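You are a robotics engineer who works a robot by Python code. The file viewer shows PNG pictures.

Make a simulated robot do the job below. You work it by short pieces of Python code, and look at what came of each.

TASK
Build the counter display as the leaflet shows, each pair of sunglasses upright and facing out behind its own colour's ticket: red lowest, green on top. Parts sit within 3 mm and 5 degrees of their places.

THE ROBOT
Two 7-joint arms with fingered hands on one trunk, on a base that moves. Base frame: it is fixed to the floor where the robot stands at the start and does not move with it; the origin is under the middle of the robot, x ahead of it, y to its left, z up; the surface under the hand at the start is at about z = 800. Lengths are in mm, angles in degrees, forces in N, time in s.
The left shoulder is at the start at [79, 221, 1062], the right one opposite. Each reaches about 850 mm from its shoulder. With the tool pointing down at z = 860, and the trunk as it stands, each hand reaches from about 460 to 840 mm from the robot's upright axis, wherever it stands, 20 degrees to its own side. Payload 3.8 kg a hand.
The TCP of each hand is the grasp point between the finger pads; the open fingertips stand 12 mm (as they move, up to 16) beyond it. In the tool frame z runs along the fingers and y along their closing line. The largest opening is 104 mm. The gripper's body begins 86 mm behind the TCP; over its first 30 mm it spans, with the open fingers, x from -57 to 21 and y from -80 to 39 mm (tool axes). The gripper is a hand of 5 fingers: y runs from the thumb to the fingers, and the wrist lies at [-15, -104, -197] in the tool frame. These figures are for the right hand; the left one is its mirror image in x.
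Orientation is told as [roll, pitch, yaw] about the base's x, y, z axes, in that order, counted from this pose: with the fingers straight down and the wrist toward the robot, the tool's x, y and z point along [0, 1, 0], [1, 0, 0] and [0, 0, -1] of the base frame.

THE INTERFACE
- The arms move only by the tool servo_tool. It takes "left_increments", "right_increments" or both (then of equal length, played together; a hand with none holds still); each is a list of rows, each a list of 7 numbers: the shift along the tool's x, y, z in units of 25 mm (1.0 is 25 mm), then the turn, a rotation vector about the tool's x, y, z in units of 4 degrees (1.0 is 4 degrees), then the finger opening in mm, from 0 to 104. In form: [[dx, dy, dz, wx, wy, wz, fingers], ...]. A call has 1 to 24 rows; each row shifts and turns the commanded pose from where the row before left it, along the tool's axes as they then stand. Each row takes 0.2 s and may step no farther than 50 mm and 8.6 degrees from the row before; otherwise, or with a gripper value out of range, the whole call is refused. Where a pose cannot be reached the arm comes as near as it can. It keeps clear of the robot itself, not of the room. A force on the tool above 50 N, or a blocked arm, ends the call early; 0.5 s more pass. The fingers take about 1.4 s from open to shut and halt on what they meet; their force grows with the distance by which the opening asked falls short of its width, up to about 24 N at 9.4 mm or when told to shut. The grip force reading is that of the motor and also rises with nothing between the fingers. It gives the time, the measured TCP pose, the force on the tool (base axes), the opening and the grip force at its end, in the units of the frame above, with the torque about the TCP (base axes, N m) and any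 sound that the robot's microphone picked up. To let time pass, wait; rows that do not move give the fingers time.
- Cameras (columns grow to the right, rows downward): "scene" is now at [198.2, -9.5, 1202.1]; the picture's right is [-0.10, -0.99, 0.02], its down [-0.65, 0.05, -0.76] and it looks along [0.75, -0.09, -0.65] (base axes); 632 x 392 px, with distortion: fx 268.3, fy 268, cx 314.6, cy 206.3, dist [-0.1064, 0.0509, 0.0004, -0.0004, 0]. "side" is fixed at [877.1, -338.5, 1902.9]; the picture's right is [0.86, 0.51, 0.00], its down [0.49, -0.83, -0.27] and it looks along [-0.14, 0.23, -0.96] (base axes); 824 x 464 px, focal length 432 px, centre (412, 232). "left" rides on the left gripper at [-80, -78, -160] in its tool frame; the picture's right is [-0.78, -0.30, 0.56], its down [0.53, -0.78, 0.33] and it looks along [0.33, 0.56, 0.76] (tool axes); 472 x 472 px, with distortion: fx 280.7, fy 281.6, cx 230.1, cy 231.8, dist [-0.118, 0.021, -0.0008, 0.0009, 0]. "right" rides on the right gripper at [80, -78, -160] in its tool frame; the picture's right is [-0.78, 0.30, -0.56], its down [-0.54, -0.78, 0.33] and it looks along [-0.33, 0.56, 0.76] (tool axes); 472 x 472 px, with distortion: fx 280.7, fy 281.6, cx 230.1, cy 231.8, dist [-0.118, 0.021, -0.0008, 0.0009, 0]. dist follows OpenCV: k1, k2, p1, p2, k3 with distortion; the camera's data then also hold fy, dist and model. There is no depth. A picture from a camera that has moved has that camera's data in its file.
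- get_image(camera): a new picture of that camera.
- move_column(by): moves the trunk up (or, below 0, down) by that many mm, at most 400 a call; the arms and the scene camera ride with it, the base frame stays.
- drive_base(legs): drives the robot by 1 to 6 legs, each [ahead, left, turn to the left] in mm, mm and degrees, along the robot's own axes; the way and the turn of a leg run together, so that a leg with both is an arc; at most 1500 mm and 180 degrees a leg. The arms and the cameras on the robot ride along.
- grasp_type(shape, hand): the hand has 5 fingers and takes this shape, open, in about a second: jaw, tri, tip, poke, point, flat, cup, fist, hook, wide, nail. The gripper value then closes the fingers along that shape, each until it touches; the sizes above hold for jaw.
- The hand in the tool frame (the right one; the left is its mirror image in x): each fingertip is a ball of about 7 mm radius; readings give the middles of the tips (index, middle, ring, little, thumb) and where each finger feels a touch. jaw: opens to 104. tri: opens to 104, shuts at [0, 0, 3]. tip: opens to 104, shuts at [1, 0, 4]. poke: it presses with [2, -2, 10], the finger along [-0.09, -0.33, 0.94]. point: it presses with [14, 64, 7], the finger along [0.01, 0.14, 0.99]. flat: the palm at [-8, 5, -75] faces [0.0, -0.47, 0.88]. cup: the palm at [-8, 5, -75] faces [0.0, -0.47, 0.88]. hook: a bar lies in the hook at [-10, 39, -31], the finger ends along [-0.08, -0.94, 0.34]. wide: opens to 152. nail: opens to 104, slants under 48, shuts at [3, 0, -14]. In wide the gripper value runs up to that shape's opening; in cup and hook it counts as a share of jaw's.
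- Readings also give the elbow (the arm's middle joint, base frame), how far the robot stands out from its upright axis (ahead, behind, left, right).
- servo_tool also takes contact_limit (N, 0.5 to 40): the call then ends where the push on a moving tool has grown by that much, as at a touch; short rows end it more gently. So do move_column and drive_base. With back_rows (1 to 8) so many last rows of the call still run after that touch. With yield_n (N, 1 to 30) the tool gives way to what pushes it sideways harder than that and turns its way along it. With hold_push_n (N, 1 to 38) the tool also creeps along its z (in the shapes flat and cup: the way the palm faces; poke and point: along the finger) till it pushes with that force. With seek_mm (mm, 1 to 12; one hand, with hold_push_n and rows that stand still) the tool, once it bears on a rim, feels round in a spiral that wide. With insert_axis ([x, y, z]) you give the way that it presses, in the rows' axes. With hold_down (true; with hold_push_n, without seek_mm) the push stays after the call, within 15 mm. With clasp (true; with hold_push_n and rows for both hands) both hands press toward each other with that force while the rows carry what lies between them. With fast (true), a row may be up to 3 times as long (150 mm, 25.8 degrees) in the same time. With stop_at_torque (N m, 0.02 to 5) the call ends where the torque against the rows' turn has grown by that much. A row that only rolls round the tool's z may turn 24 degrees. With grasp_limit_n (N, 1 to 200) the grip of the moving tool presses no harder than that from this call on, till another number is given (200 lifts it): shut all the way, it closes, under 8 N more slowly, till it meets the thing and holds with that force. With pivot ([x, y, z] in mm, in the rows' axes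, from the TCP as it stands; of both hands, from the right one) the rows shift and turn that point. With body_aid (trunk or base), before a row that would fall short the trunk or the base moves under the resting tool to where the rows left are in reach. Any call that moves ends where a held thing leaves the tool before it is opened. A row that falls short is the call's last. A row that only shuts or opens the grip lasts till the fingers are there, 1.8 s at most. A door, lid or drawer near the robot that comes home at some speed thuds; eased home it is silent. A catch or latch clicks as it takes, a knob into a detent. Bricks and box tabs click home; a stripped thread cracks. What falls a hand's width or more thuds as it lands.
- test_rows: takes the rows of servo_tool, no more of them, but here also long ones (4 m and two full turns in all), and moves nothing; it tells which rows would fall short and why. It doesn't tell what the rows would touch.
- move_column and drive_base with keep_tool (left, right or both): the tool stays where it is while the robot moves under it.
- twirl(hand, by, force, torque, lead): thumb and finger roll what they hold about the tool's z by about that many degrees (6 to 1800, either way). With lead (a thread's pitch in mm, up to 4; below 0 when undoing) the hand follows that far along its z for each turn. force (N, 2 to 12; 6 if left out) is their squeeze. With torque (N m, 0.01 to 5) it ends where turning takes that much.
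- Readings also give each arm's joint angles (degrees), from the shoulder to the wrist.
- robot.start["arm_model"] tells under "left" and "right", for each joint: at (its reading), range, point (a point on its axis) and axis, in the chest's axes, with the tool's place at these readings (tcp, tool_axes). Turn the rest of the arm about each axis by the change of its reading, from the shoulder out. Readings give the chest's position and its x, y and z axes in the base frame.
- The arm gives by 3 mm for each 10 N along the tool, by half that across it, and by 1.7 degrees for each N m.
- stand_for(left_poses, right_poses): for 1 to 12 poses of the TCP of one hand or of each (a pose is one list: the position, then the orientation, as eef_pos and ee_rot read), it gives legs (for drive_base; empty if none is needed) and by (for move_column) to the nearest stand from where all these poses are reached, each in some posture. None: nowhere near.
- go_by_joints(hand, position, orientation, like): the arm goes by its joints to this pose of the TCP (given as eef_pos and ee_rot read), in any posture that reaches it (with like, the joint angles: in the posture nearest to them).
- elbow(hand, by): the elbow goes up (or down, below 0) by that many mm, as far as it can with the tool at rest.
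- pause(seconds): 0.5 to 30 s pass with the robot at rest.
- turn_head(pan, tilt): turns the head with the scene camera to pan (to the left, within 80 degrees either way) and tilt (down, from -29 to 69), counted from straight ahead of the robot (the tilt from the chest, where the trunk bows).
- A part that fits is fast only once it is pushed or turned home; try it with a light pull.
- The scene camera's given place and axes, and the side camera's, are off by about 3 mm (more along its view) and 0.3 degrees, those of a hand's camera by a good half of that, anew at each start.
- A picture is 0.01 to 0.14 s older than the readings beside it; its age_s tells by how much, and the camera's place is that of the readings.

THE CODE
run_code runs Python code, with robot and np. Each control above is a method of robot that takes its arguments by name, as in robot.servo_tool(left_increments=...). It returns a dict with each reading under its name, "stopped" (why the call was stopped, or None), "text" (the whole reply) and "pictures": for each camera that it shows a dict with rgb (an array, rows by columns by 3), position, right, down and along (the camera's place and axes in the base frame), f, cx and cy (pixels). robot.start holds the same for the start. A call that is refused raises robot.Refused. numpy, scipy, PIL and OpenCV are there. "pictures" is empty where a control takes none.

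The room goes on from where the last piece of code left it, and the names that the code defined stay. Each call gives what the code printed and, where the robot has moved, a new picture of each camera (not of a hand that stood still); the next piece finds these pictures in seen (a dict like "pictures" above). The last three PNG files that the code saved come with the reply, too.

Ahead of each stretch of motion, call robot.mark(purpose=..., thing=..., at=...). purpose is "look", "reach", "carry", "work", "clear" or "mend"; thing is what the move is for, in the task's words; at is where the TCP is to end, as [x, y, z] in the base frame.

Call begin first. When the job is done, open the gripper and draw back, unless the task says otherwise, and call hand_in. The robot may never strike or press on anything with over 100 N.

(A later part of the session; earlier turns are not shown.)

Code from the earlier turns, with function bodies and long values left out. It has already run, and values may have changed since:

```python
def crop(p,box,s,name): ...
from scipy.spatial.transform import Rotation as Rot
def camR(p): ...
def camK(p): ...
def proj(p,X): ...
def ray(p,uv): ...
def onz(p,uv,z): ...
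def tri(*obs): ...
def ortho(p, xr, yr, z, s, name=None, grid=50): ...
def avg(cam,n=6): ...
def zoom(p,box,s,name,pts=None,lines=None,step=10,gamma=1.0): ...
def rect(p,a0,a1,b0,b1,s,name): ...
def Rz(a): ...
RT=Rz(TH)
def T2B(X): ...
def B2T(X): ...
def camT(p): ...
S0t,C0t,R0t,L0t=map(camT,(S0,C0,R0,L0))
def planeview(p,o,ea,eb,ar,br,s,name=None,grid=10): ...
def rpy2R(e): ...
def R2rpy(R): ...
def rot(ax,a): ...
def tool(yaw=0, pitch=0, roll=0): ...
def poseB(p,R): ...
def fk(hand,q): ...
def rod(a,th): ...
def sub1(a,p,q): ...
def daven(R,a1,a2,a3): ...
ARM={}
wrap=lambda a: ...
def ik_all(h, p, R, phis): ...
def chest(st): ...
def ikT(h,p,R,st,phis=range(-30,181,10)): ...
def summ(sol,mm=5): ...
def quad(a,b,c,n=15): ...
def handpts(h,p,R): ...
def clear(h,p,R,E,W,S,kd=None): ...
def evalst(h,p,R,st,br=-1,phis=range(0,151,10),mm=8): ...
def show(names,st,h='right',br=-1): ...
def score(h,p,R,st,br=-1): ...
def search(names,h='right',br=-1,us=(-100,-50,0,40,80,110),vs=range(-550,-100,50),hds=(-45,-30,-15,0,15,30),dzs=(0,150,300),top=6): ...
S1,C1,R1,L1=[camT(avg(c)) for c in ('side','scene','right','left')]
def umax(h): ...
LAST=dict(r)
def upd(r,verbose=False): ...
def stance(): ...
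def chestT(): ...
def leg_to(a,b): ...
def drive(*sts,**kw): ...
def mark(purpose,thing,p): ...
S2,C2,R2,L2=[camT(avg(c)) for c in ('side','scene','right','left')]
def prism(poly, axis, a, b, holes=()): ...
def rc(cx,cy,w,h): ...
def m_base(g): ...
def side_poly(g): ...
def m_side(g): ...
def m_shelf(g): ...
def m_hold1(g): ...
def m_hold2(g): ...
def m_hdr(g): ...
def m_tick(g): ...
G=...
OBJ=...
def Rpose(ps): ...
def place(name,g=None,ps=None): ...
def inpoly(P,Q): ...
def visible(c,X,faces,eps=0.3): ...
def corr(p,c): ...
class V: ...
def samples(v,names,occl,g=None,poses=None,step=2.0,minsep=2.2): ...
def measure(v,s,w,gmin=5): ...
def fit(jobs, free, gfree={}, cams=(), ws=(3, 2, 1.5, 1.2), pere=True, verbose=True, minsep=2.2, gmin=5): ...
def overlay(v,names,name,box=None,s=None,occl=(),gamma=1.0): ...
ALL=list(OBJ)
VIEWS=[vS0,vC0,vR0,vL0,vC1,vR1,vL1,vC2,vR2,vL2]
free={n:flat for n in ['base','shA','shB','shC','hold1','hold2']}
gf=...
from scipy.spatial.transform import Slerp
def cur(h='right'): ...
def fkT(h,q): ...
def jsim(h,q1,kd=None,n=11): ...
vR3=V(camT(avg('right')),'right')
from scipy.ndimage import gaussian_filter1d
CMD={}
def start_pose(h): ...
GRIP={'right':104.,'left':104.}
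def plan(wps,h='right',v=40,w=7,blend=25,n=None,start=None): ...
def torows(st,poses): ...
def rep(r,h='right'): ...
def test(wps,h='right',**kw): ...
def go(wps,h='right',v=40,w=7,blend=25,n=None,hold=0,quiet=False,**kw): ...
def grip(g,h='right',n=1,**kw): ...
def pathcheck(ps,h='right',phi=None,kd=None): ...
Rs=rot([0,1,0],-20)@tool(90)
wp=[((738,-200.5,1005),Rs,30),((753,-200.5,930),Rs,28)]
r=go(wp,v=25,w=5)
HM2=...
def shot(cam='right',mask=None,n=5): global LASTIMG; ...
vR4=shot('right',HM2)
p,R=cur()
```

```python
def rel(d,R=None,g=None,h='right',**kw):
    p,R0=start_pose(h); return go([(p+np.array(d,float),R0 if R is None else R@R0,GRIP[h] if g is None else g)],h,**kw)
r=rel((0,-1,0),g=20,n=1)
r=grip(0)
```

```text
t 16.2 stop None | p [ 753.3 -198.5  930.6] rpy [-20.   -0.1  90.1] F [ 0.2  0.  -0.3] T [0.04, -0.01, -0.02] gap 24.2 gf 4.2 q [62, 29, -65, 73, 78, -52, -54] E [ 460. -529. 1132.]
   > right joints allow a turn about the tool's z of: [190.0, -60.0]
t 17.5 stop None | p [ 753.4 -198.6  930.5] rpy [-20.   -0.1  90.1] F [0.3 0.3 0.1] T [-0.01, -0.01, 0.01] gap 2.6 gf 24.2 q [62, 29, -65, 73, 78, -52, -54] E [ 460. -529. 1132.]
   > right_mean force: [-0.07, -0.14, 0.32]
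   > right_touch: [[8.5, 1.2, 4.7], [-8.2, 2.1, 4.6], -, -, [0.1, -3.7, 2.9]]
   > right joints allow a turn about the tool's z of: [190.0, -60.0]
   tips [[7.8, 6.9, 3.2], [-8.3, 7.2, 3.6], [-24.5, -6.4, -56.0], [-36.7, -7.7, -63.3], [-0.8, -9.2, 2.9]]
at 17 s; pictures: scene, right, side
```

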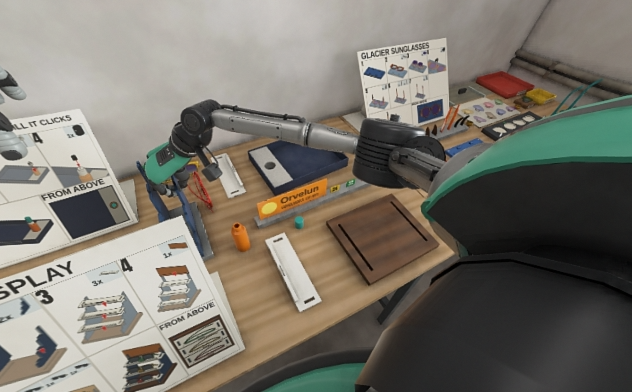

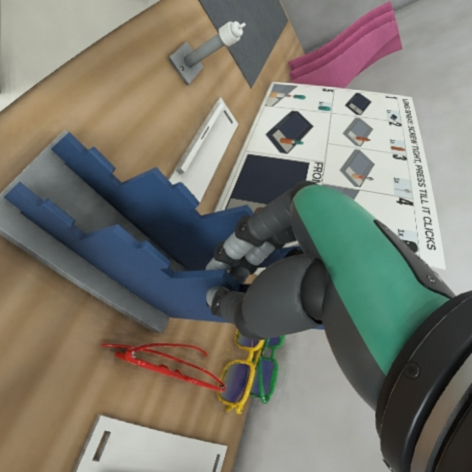

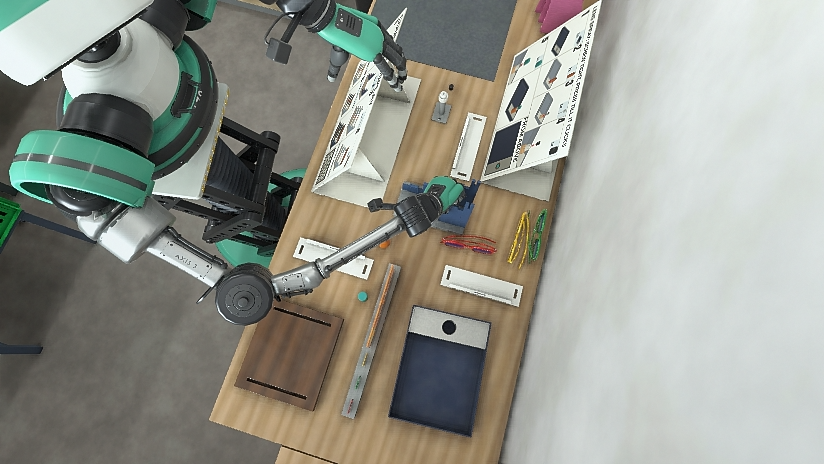

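```python
mark('carry','first side panel',(521,-716,931))
r=rel((0,0,30),v=8,contact_limit=8)
p,R=start_pose('right')
wp=[((p[0],p[1],1040),R),((560,-640,1040),R),((521,-716,1010),R),((521,-716,965),R)]
ps=test(wp,v=42,blend=50); pathcheck(ps[::3]+ps[-1:])
```

```text
t 19.2 stop None | p [ 753.2 -199.2  961. ] rpy [-20.   -0.1  90.1] F [ 0.7  0.1 -0.8] T [-0.03, -0.04, 0.0] gap 0.6 gf 24.2 q [64, 30, -64, 75, 78, -54, -52] E [ 462. -534. 1142.]
   > right_touch: [[9.3, 1.9, 3.9], [-7.5, 1.9, 2.5], -, -, [0.4, -4.1, 3.0]]
   > right joints allow a turn about the tool's z of: [200.0, -60.0]
18 rows: every row is in reach
Traceback (most recent call last):
  File "code26", line 6, in <module>
    ps=test(wp,v=42,blend=50); pathcheck(ps[::3]+ps[-1:])
                               ~~~~~~~~~^^^^^^^^^^^^^^^^^
  File "code23", line 57, in pathcheck
    o=evalst(h,p,R,chestT(),phis=[phi] if phi else range(20,121,20),mm=0)
  File "code10", line 28, in evalst
    c,Rc=chest(st); S=c+Rc@ARM[h]['S']; out=[]
         ~~~~~^^^^
  File "code8", line 47, in chest
    Rb=Rz(st[2]); return np.array([st[0],st[1],st[3] if len(st)>3 else 0])+Rb@CH0[0], Rb@CH0[1]
          ~~^^^
IndexError: tuple index out of range
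at 19 s; pictures: scene, right, side
```

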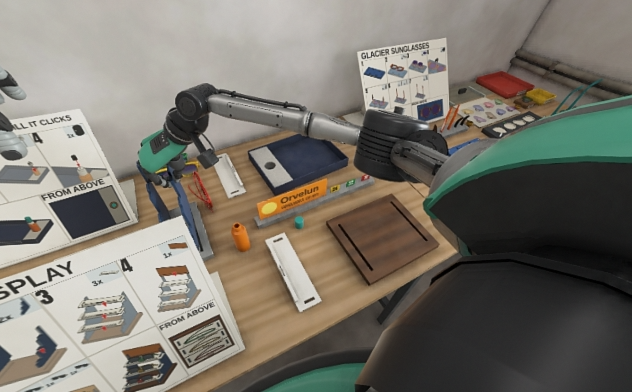

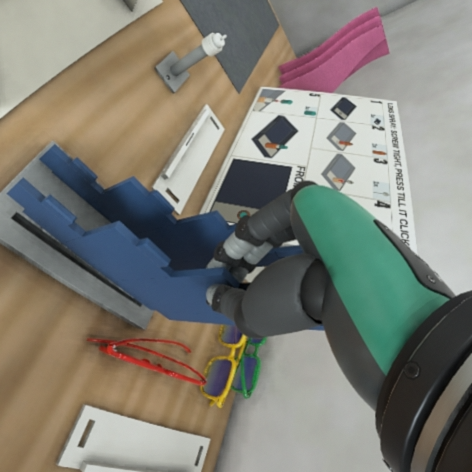

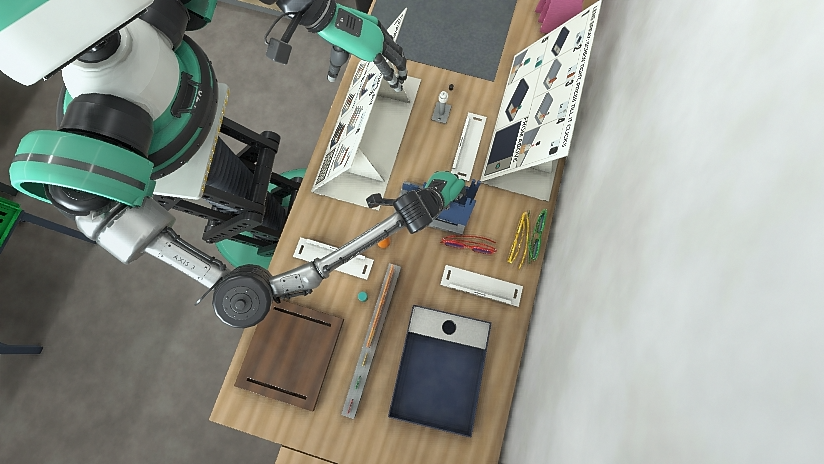

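```python
_chest=chest
def chest(st): return st if len(st)==2 else _chest(st)
# tool pose from the hand camera's data
RCT=np.array([[-0.7772,0.2980,-0.5542],[-0.5352,-0.7764,0.3329],[-0.3311,0.5554,0.7629]])
def calcRCT(pairs):
    Ms=[camR(p)@R for p,R in pairs]; return Rot.from_matrix(np.array(Ms)).mean().as_matrix()
v5=shot('right',HM2)
pairs=[(R0t,RT.T@rpy2R(robot.start['right_ee_rot'])),(R1,RT.T@rpy2R([0,.2,.1])),(R2,RT.T@rpy2R([0,.1,24])),(vR3.p,RT.T@rpy2R([.1,.2,103.7])),(vR4.p,rpy2R([-20,-.1,90.1])),(v5.p,cur()[1])]
RCT=calcRCT(pairs); print(RCT.round(4).tolist())
eefs=[B2T(robot.start['right_eef_pos']),B2T([462.8,-337.5,1221.7]),B2T([757.4,-319.7,1222.7]),np.array([754.4,-205.5,1084.7]),np.array([753.4,-198.6,930.5]),cur()[0]]
offs=[]
for (p,R),e in zip(pairs,eefs):
    Rt=camR(p).T@RCT; offs.append(Rt.T@(p['position']-e)); print(offs[-1],np.degrees(Rot.from_matrix(Rt.T@R).as_rotvec()).round(2).tolist())
CAMOFF=np.mean(offs,0)
def toolof(v):
    Rt=camR(v.p).T@RCT; return v.p['position']-Rt@CAMOFF,Rt
def objT(n): ps=OBJ[n][1]; return np.array([ps[0],ps[1],ps[2]+G['z0']]),Rpose(ps)
def setobj(n,p,R): OBJ[n][1]=[float(p[0]),float(p[1]),float(p[2]-G['z0'])]+[float(a) for a in Rot.from_matrix(R).as_euler('xyz',degrees=True)]
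HELD={}
def attach(n,tp): p,R=objT(n); HELD[n]=(tp[1].T@(p-tp[0]),tp[1].T@R)
def follow(n,tp): setobj(n,tp[0]+tp[1]@HELD[n][0],tp[1]@HELD[n][1])
def toolfor(n,p,R): Rt=R@HELD[n][1].T; return np.array(p,float)-Rt@HELD[n][0],Rt
attach('side1',toolof(vR4)); follow('side1',toolof(v5)); print(OBJ['side1'][1])
fit([(v5,['side2','hold1','shB','shC'],ALL)],{},ws=(2,1.2)); print(v5.e.round(2).tolist())
fit([(v5,['side1'],ALL)],{'side1':[1,1,1,3,3,3]},{'gh':3,'gl':1},ws=(4,3,2,1.2),pere=False)
overlay(v5,['side1'],'a.png',occl=ALL)
pathcheck(ps[::3]+ps[-1:])
```

```text
[[-0.7763, 0.2963, -0.5564], [-0.5347, -0.7769, 0.3324], [-0.3338, 0.5555, 0.7616]]
[  80.9  -77.6 -159.9] [-0.11, -0.09, 0.16]
[  80.5  -77.1 -159.6] [-0.01, 0.08, -0.0]
[  78.9  -78.8 -159.8] [-0.03, 0.07, -0.09]
[  80.3  -78.  -161.1] [0.02, 0.08, 0.0]
[  80.8  -78.9 -160.9] [-0.04, -0.05, -0.02]
[  81.   -78.9 -161.5] [0.16, -0.09, -0.05]
[718.8176244322188, -200.85819934777035, 45.31139650990576, 0.16455574896104425, 0.03560958238494431, 0.15836736909154198]
right:655/0.11 
[-0.13, 0.85, 0.83, 0.11, 0.0, 0.07]
right:314/0.17 
  side1 [719.65, -201.22, 44.78, -0.26, -0.43, -2.22] sd [0.21, 0.15, 0.43, 0.16, 0.23, 0.07]
  {'gh': 14.71, 'gl': 149.91}
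[ 753. -199.  980.] [(20, 31, 79), (40, 42, 79), (60, 51, 79), (80, 56, 79), (100, 44, 79)]
[ 728. -255. 1040.] [(20, 24, 134), (40, 35, 134), (60, 47, 134), (80, 53, 134), (100, 42, 134)]
[ 677. -373. 1040.] [(20, 15, 145), (40, 29, 145), (60, 37, 145), (80, 37, 145), (120, 23, 145)]
[ 625. -491. 1040.] [(20, 7, 152), (40, 22, 196), (60, 31, 223), (80, 31, 223), (100, 31, 223), (120, 13, 223)]
[ 574. -609. 1040.] [(40, 14, 288), (60, 29, 291), (80, 5, 291), (100, 29, 291), (120, 7, 291)]
[ 524. -709. 1000.] [(40, 8, 251), (60, 22, 251), (80, 2, 251), (100, 28, 251), (120, 8, 251)]
[ 521. -716.  965.] [(40, 9, 216), (60, 23, 216), (80, 7, 216), (100, 30, 216), (120, 10, 216)]
at 19 s; pictures: a.png
```

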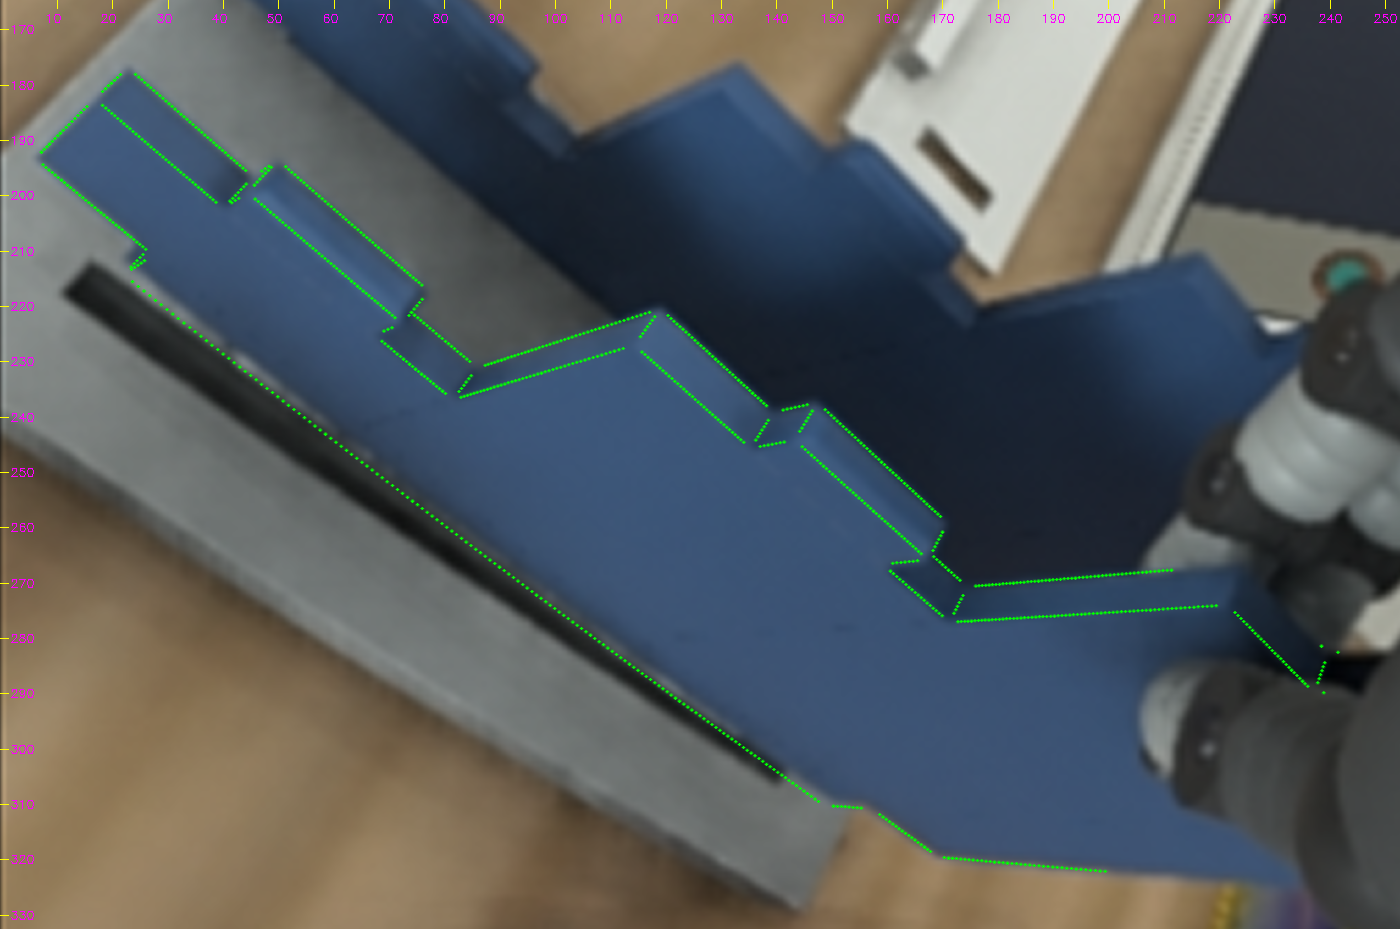

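```python
G['gh']=12; G['gl']=150
fit([(v5,['side1'],ALL)],{'side1':[1,1,1,3,3,3]},{'gh':1},ws=(1.2,1.2),pere=False)
def toolof(v):
    c=corr(v.p,v.e); Rt=camR(c).T@RCT; return c['position']-Rt@CAMOFF,Rt
attach('side1',toolof(v5))
def basept(x,y,z):
    p,R=objT('base'); return p+R@np.array([x,y,z+G['bH']]),R
pt,Rt=toolfor('side1',*basept(0,-88,12+14)); print(pt,R2rpy(Rt))
p,R=start_pose('right')
wp=[((p[0],p[1],1045),R),((555,-650,1045),Rt),((pt[0],pt[1],1010),Rt),(pt,Rt)]
test(wp,v=42,blend=50)
r=go(wp,v=42,blend=50)
```

```text
right:313/0.17 
  side1 [719.62, -201.27, 44.43, -0.43, -0.26, -2.23] sd [0.2, 0.14, 0.43, 0.15, 0.22, 0.08]
  {'gh': 13.43}
[ 521.1 -716.2  957.2] [-19.7  -0.6  92.6]
19 rows: every row is in reach
t 23.5 stop None | p [ 518.7 -718.   954.6] rpy [-19.6  -0.8  92.7] F [ 1.5 -0.3  0.4] T [0.01, -0.01, 0.01] gap 0.4 gf 24.0 q [55, 111, -85, 92, 152, -62, -135] E [ 195. -743. 1306.]
   > right_touch: [[9.9, 2.9, 3.8], [-8.4, 1.6, 3.1], -, -, [1.3, -4.1, 3.0]]
   > right joints allow a turn about the tool's z of: [120.0, -90.0]
at 23 s; pictures: scene, right, side
```

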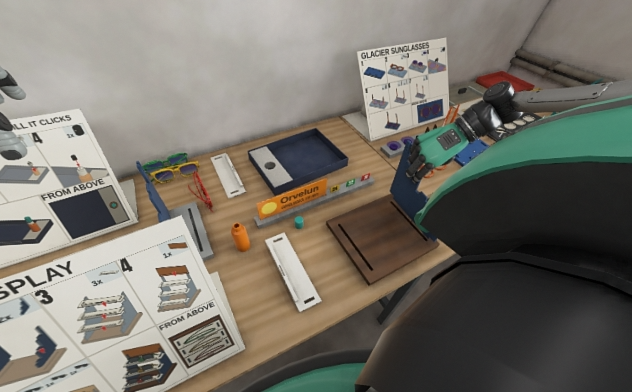

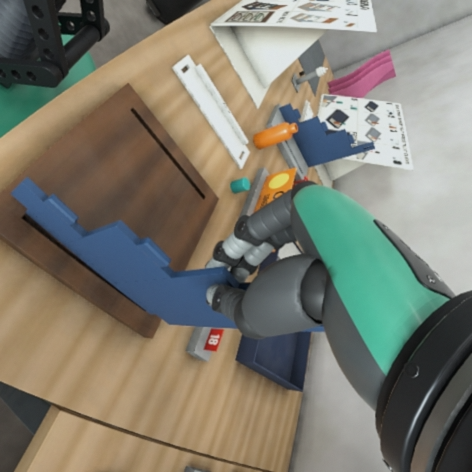

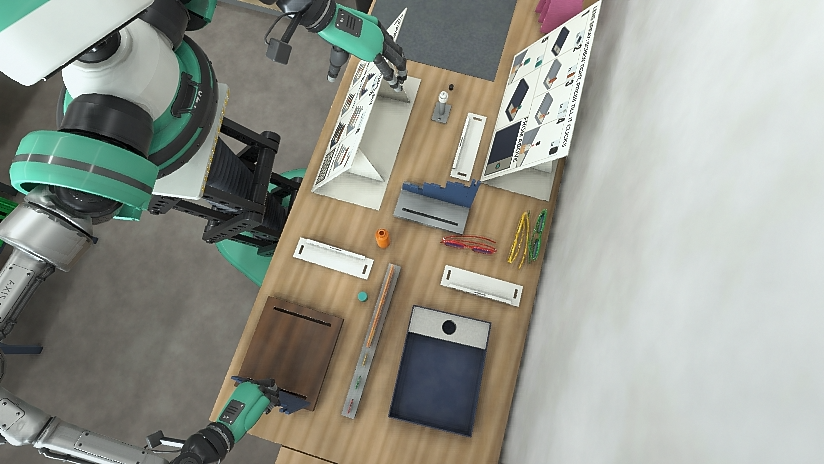

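```python
ES=np.array([.5,.5,.5,.08,.08,.08])
SHM=np.array([(632,95),(520,130),(470,160),(420,205),(440,240),(632,240)],float)
def relpose(n,p,R):
    q,S=objT(n); return R.T@(q-p),Rot.from_matrix(R.T@S).as_euler('xyz',degrees=True)
def pr(tag,x): print(tag,np.round(x[0],2).tolist(),np.round(x[1],2).tolist())
v6=shot('right',HM2); c6=shot('scene',SHM); s6=shot('side')
c6.masks.append(np.array([(408,140),(440,115),(520,80),(520,140),(450,175),(420,185),(405,175)],float))
follow('side1',toolof(v6))
fit([(v6,['base','shA','side2','hold2'],ALL),(c6,['base','shA','shB','side2','hold2','hdr'],ALL)],{},ws=(3,2,1.2)); print(v6.e.round(2).tolist(),c6.e.round(2).tolist())
follow('side1',toolof(v6)); pr('pred',relpose('side1',*basept(0,-88,0)))
fit([(v6,['side1'],ALL)],{'side1':[1,1,.7,3,3,3]},ws=(4,3,2,1.2),pere=False); pr('hand',relpose('side1',*basept(0,-88,0)))
fit([(v6,['side1'],ALL),(c6,['side1'],ALL)],{'side1':[1,1,1,3,3,3]},ws=(2,1.2),pere=False); pr('both',relpose('side1',*basept(0,-88,0)))
overlay(v6,['side1','base'],'a.png',occl=ALL); overlay(c6,['side1','base'],'b.png',occl=ALL)
zoom(v6.p,(0,170,240,350),6,'c.png',gamma=0.6)
```

```text
right:779/0.19 scene:469/0.09 
[-1.05, -0.57, 0.27, 0.05, 0.13, 0.05] [0.04, 0.09, -0.02, 0.02, -0.01, -0.02]
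pred [-2.23, -0.81, 23.74] [0.06, 0.16, 0.05]
right:301/0.25 
  side1 [486.59, -719.12, 38.96, -0.18, -1.34, -1.71] sd [0.21, 0.14, 0.39, 0.13, 0.21, 0.09]
hand [-0.26, -1.41, 24.24] [-0.18, -1.34, -2.04]
right:304/0.26 scene:35/0.34 
  side1 [486.63, -719.13, 38.93, -0.23, -1.3, -1.68] sd [0.21, 0.14, 0.38, 0.12, 0.2, 0.09]
both [-0.22, -1.42, 24.21] [-0.23, -1.3, -2.02]
at 23 s; pictures: a.png, b.png, c.png
```

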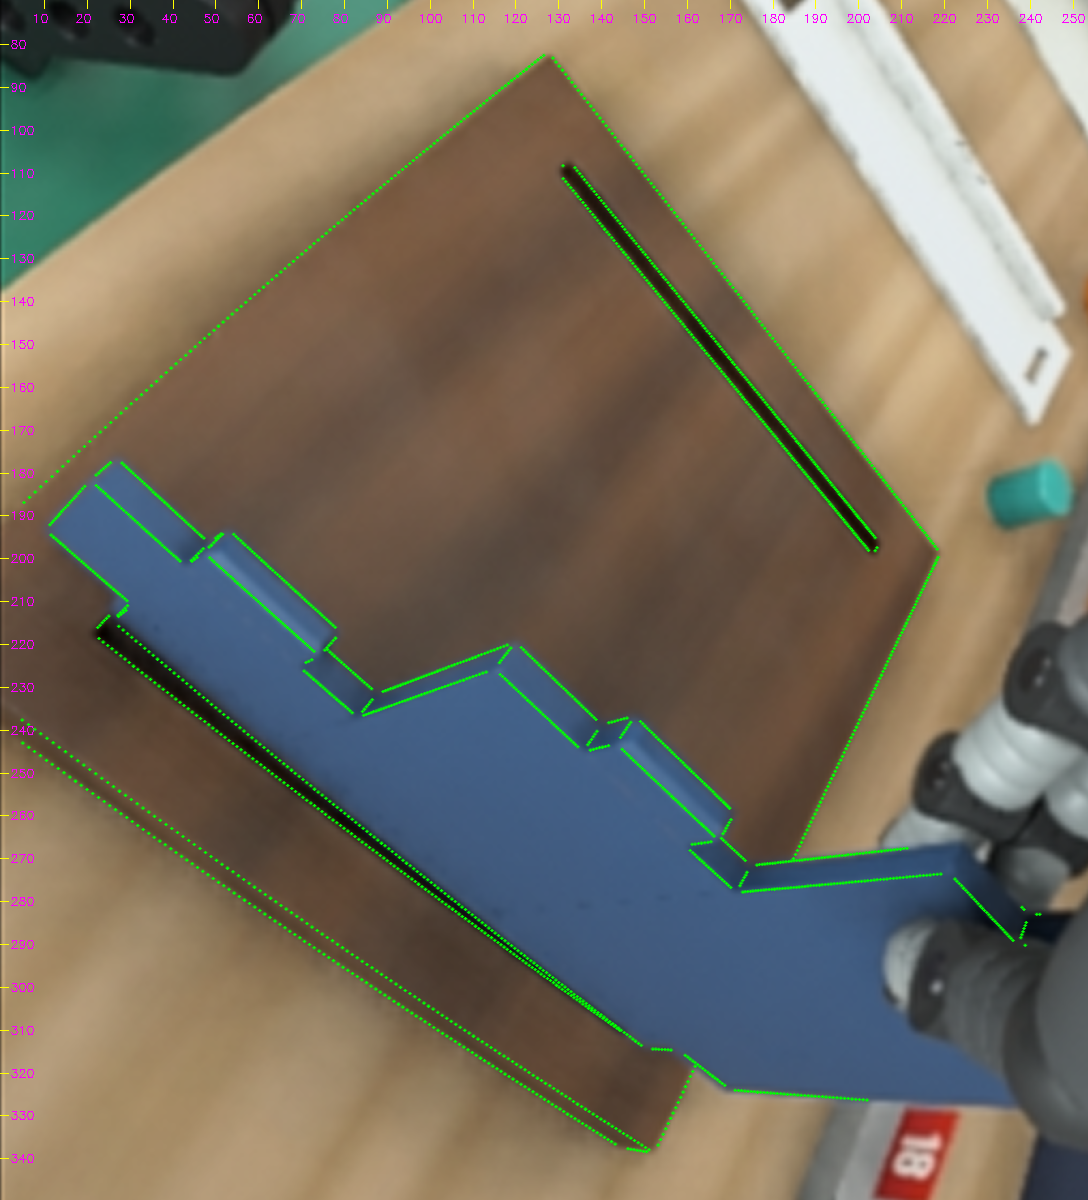

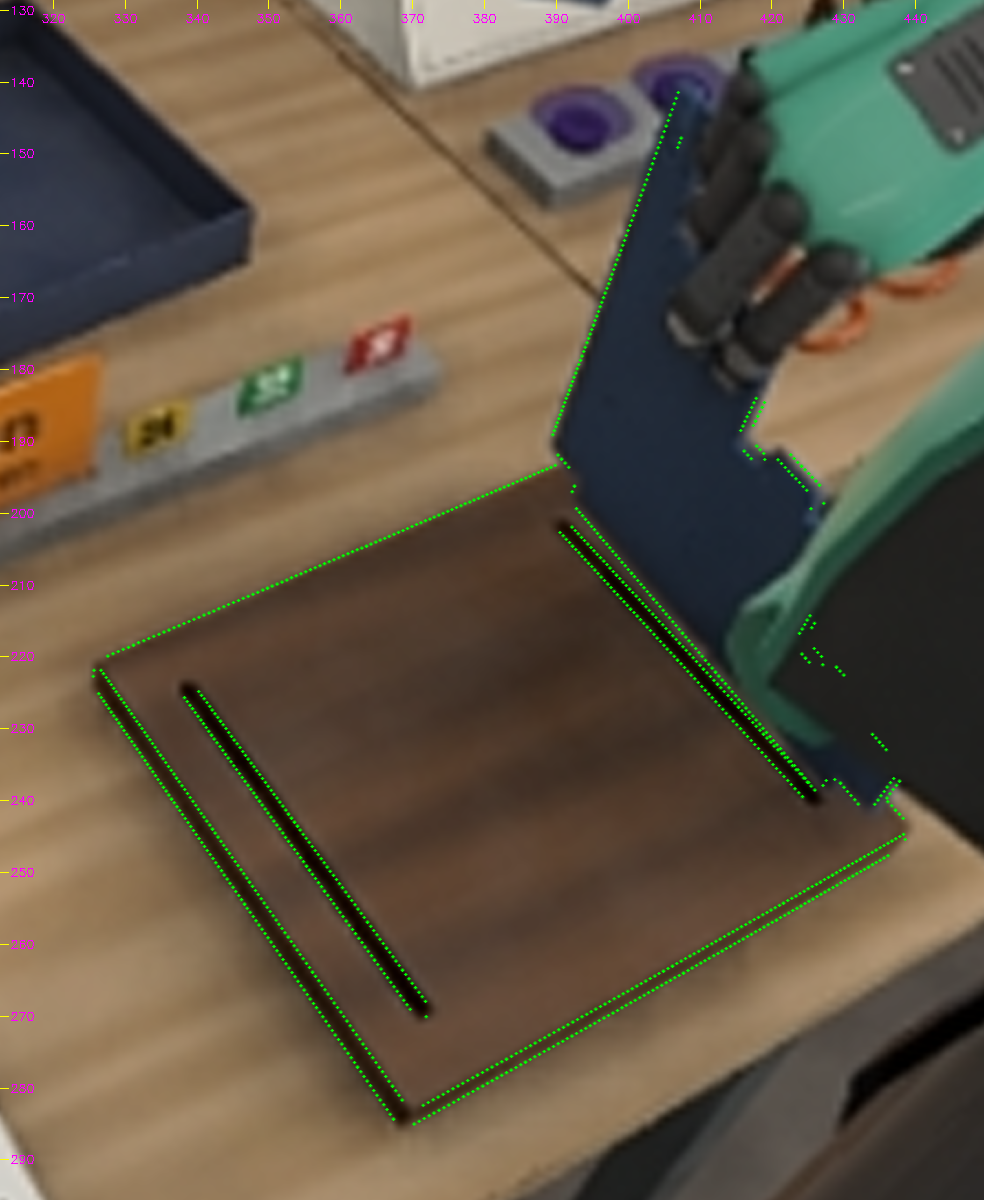

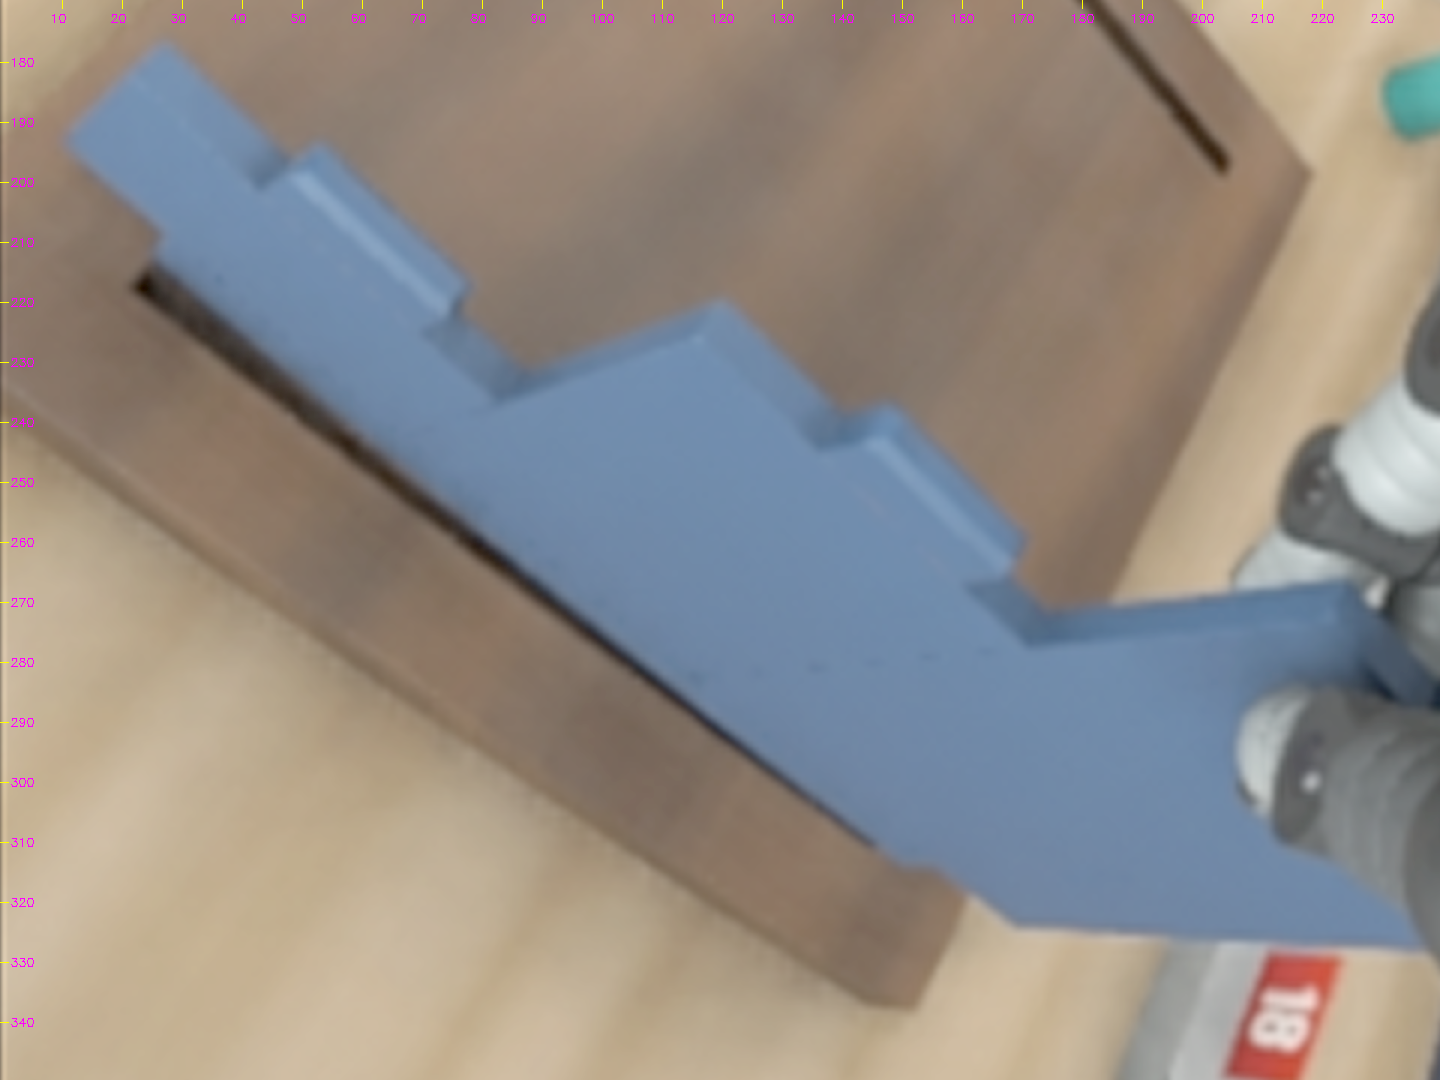

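```python
c6.masks=[SHM*[1,1]-[6,0],np.array([(407,140),(440,115),(520,80),(520,140),(450,175),(420,185),(405,175)],float)]
for k in range(2):
    fit([(v6,['side1'],ALL),(c6,['side1'],ALL)],{'side1':[2,2,1,3,3,3]},ws=(3,3,2,1.2),pere=False,minsep=1.5); pr('both',relpose('side1',*basept(0,-88,0)))
overlay(v6,['side1','base'],'a.png',occl=ALL,box=(0,165,130,270),gamma=0.6)
overlay(v6,['side1','base'],'b.png',occl=ALL,box=(100,210,250,345),gamma=0.6)
overlay(s6,['side1','base'],'c.png',occl=ALL)
```

```text
right:315/0.25 scene:47/0.47 
  side1 [486.71, -719.08, 39.06, -0.14, -1.42, -1.68] sd [0.21, 0.13, 0.36, 0.11, 0.19, 0.09]
both [-0.14, -1.37, 24.33] [-0.14, -1.42, -2.02]
right:315/0.25 scene:47/0.48 
  side1 [486.71, -719.09, 39.09, -0.14, -1.43, -1.68] sd [0.21, 0.13, 0.36, 0.11, 0.19, 0.09]
both [-0.14, -1.38, 24.37] [-0.14, -1.43, -2.02]
at 23 s; pictures: a.png, b.png, c.png
```

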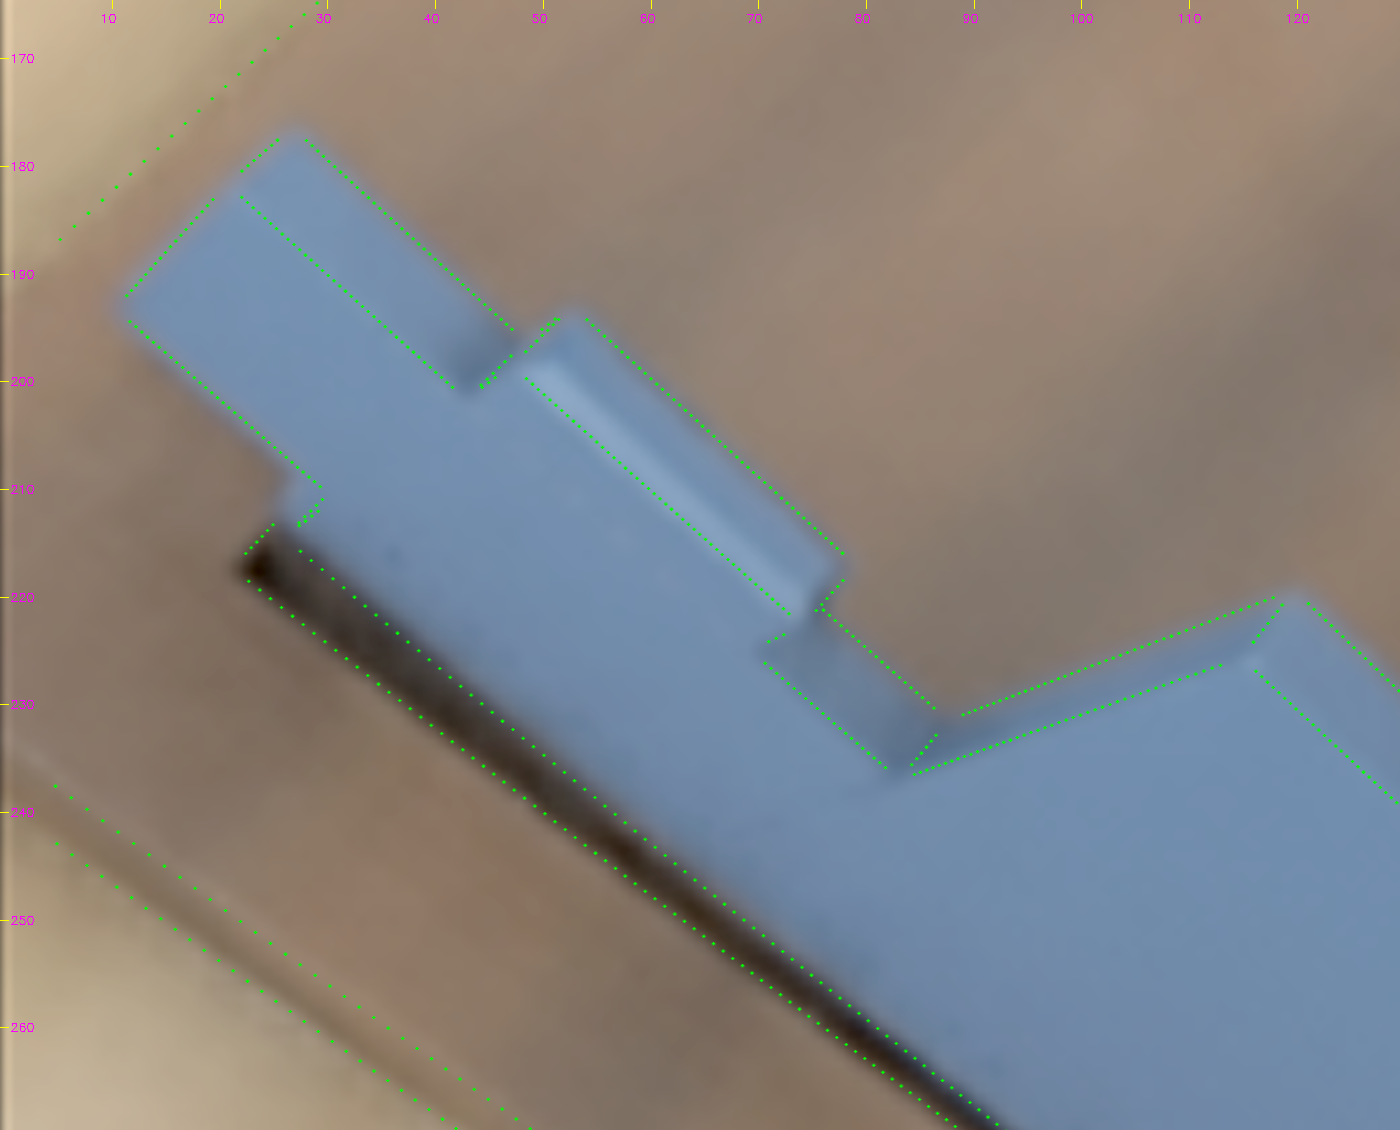

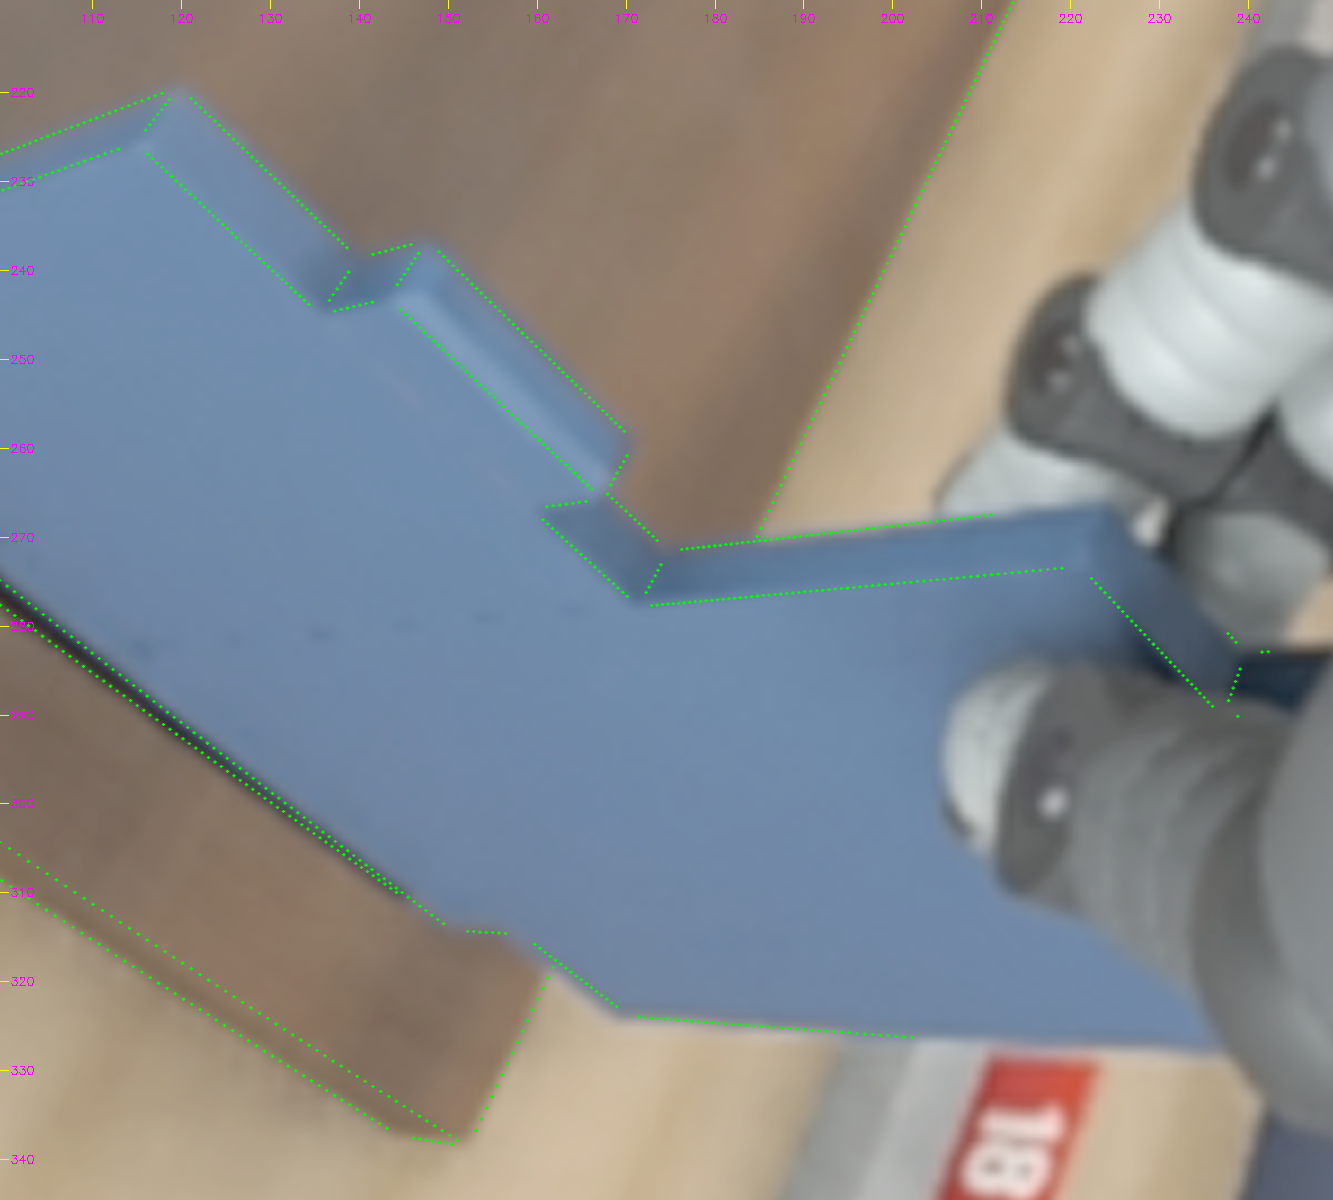

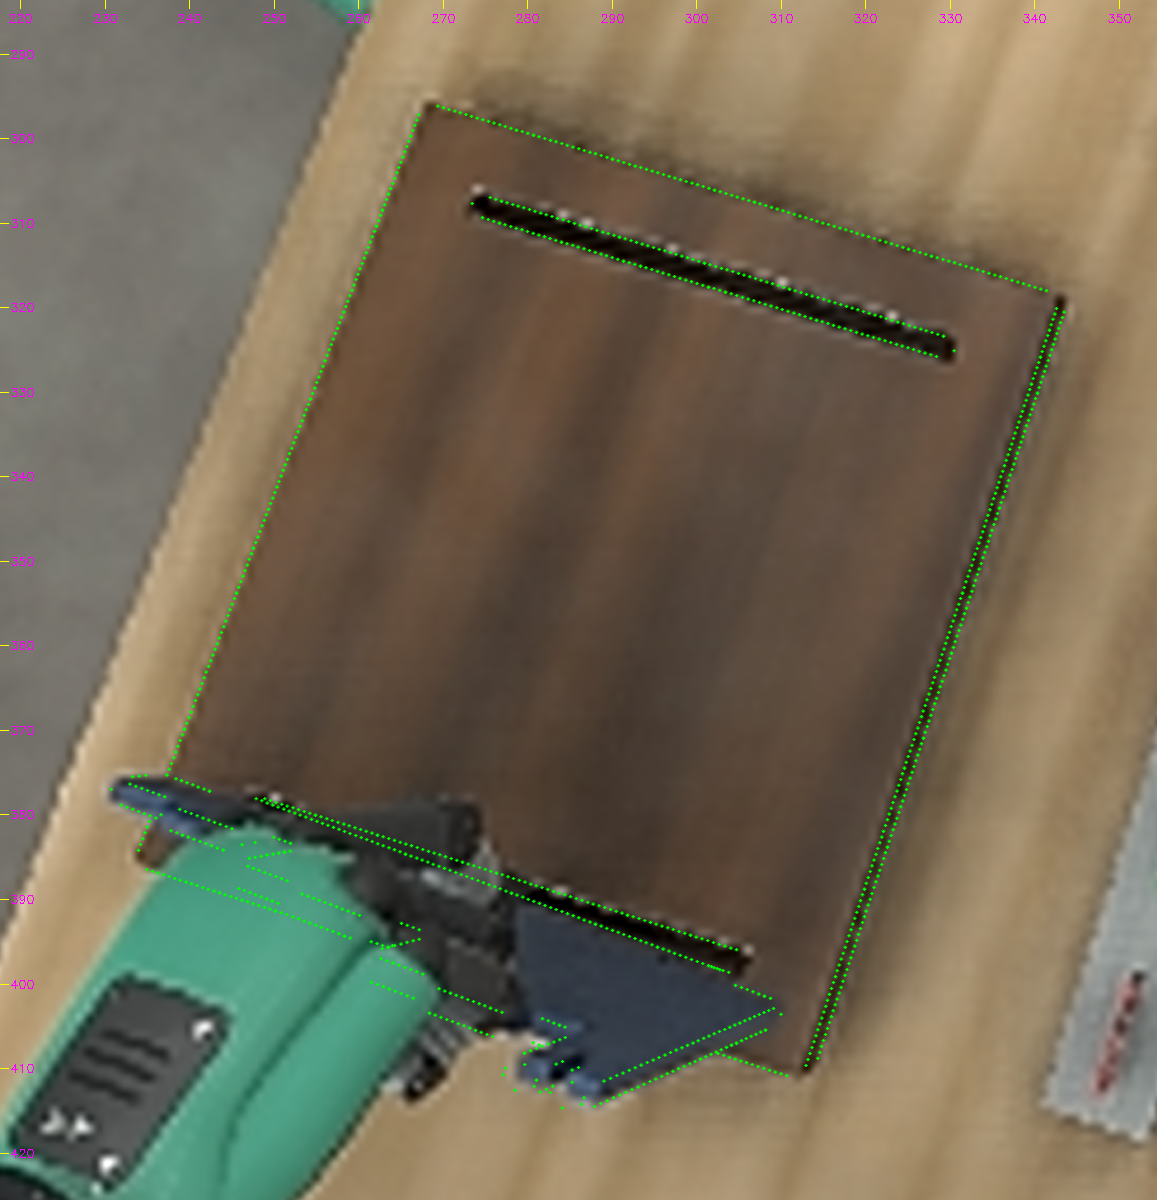

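```python
def side_poly(g):
    f=-g['sL']/2; P=[(f,0)]
    for i in range(3):
        x=f+i*g['sd']; z=g['s0']+i*g['sh']; t=x+g['tc']
        P+=[(x,z),(t-g['tl']/2,z),(t-g['tl']/2,z+g['th']),(t+g['tl']/2,z+g['th']),(t+g['tl']/2,z),(x+g['sd'],z)]
    x=f+3*g['sd']; H=g['sH']; n=g['nc']; c=g['gc']
    P+=[(x,H),(n-g['nw']/2,H),(n-g['nw']/2,H-g['nd']),(n+g['nw']/2,H-g['nd']),(n+g['nw']/2,H),(-f,H),(-f,0),(c+g['gl']/2,0),(c+g['gl']/2,-g['gh']),(c-g['gl']/2,-g['gh']),(c-g['gl']/2,0)]
    return P
G['gc']=-2; G['gl']=150; G['gh']=12
fit([(v6,['side1'],ALL),(c6,['side1'],ALL)],{'side1':[2,2,1,3,3,3]},{'gc':1,'gh':1.5,'st':.3,'s0':.5},ws=(2,1.2,1.2),pere=False,minsep=1.0); pr('both',relpose('side1',*basept(0,-88,0)))
def correct(n,pt,Rt,h='right'):
    # commanded tool pose that takes object n from its measured pose to (pt,Rt)
    q,S=objT(n); dR=Rt@S.T; p,R=start_pose(h); pm=TP[0]
    return p+(pt+dR@(pm-q)-pm),dR@R
TP=toolof(v6); attach('side1',TP)
pt,Rt=correct('side1',*basept(-G['gc'],-88,G['gh']+3)); print(pt-start_pose('right')[0],R2rpy(Rt))
r=go([(pt,Rt)],v=4,w=1)
```

```text
right:331/0.17 scene:55/0.12 
  side1 [486.26, -719.65, 38.54, -0.87, -0.79, -1.73] sd [0.19, 0.14, 0.42, 0.14, 0.18, 0.07]
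  {'gc': -1.96, 'gh': 10.24, 'st': 5.7, 's0': 29.95}
both [-0.58, -1.94, 23.81] [-0.87, -0.79, -2.07]
[  4.    1.4 -11. ] [-18.9  -1.7  94.8]
t 24.7 stop None | p [ 523.3 -715.7  944.9] rpy [-19.4  -1.5  94.6] F [ 0.1  0.1 -1.3] T [0.02, -0.03, 0.01] gap 0.2 gf 24.2 q [55, 108, -85, 90, 152, -63, -137] E [ 210. -742. 1295.]
   > right_touch: [[8.8, 3.4, 3.1], [-6.8, 2.3, 2.2], -, -, [1.5, -3.7, 2.6]]
   > right joints allow a turn about the tool's z of: [120.0, -80.0]
at 25 s; pictures: scene, right, side
```

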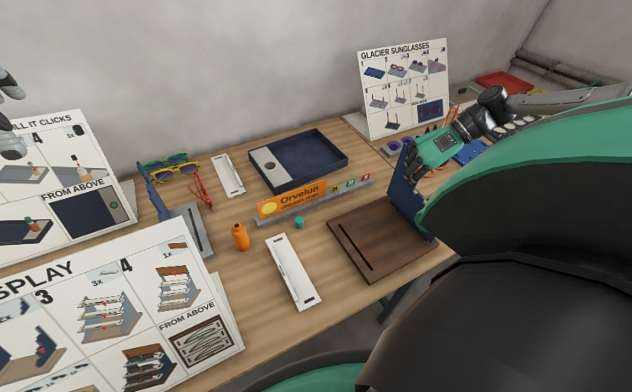

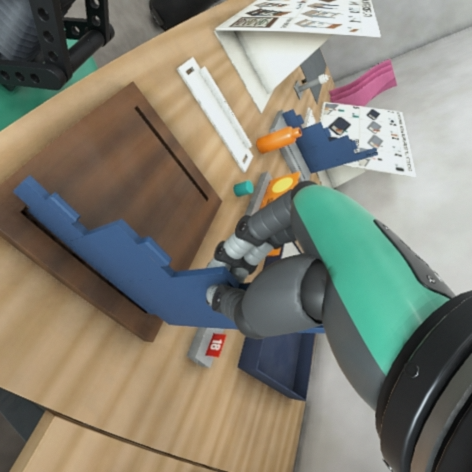

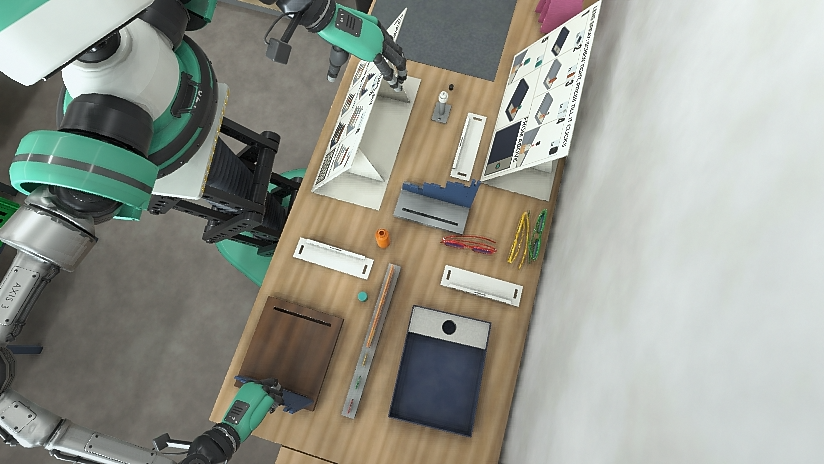

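```python
def measure_side(n,slot,refs=('base','shA','hold2'),usec=True,cm=None):
    global TP,vv,cc
    vv=shot('right',HM2); cc=shot('scene',SHM*[1,1]-[6,0]); cc.masks+=list(cm or [])
    follow(n,toolof(vv))
    fit([(vv,list(refs),ALL),(cc,['base','shA','shB','hold2','hdr'],ALL)],{},ws=(3,2,1.2),verbose=False); TP=toolof(vv); follow(n,TP)
    print('e',vv.e.round(2).tolist()); pr('pred',relpose(n,*basept(-G['gc'],slot,0)))
    fit([(vv,[n],ALL)]+([(cc,[n],ALL)] if usec else []),{n:[1,1,.5,2,2,2]},ws=(3,2,1.2,1.2),pere=False,minsep=1.0)
    x=relpose(n,*basept(-G['gc'],slot,0)); pr('meas',x); attach(n,TP)
    q,S=objT(n); b,B=basept(0,slot,0)
    print('tongue ends',[(B.T@(q+S@np.array([G['gc']+s*75,0,-G['gh']])-b)-[s*75,0,0]).round(2).tolist() for s in(-1,1)])
    overlay(vv,[n,'base'],'a.png',occl=ALL,box=(0,165,200,345),gamma=0.6)
    zoom(vv.p,(0,165,200,345),7,'b.png',gamma=0.6)
measure_side('side1',-88,cm=[np.array([(405,140),(440,115),(520,80),(520,140),(450,175),(420,190),(403,178)],float)])
```

```text
e [-0.66, -0.5, 0.12, 0.03, 0.1, 0.07]
pred [1.61, 0.26, 14.31] [-0.17, -0.62, -0.27]
right:340/0.18 scene:52/0.12 
  side1 [490.55, -716.37, 28.81, 0.02, -0.59, -0.78] sd [0.17, 0.11, 0.27, 0.08, 0.14, 0.07]
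meas [1.75, 1.32, 14.09] [0.02, -0.59, -1.12]
tongue ends [[1.88, 2.81, 3.06], [1.84, -0.1, 4.6]]
at 25 s; pictures: a.png, b.png
```

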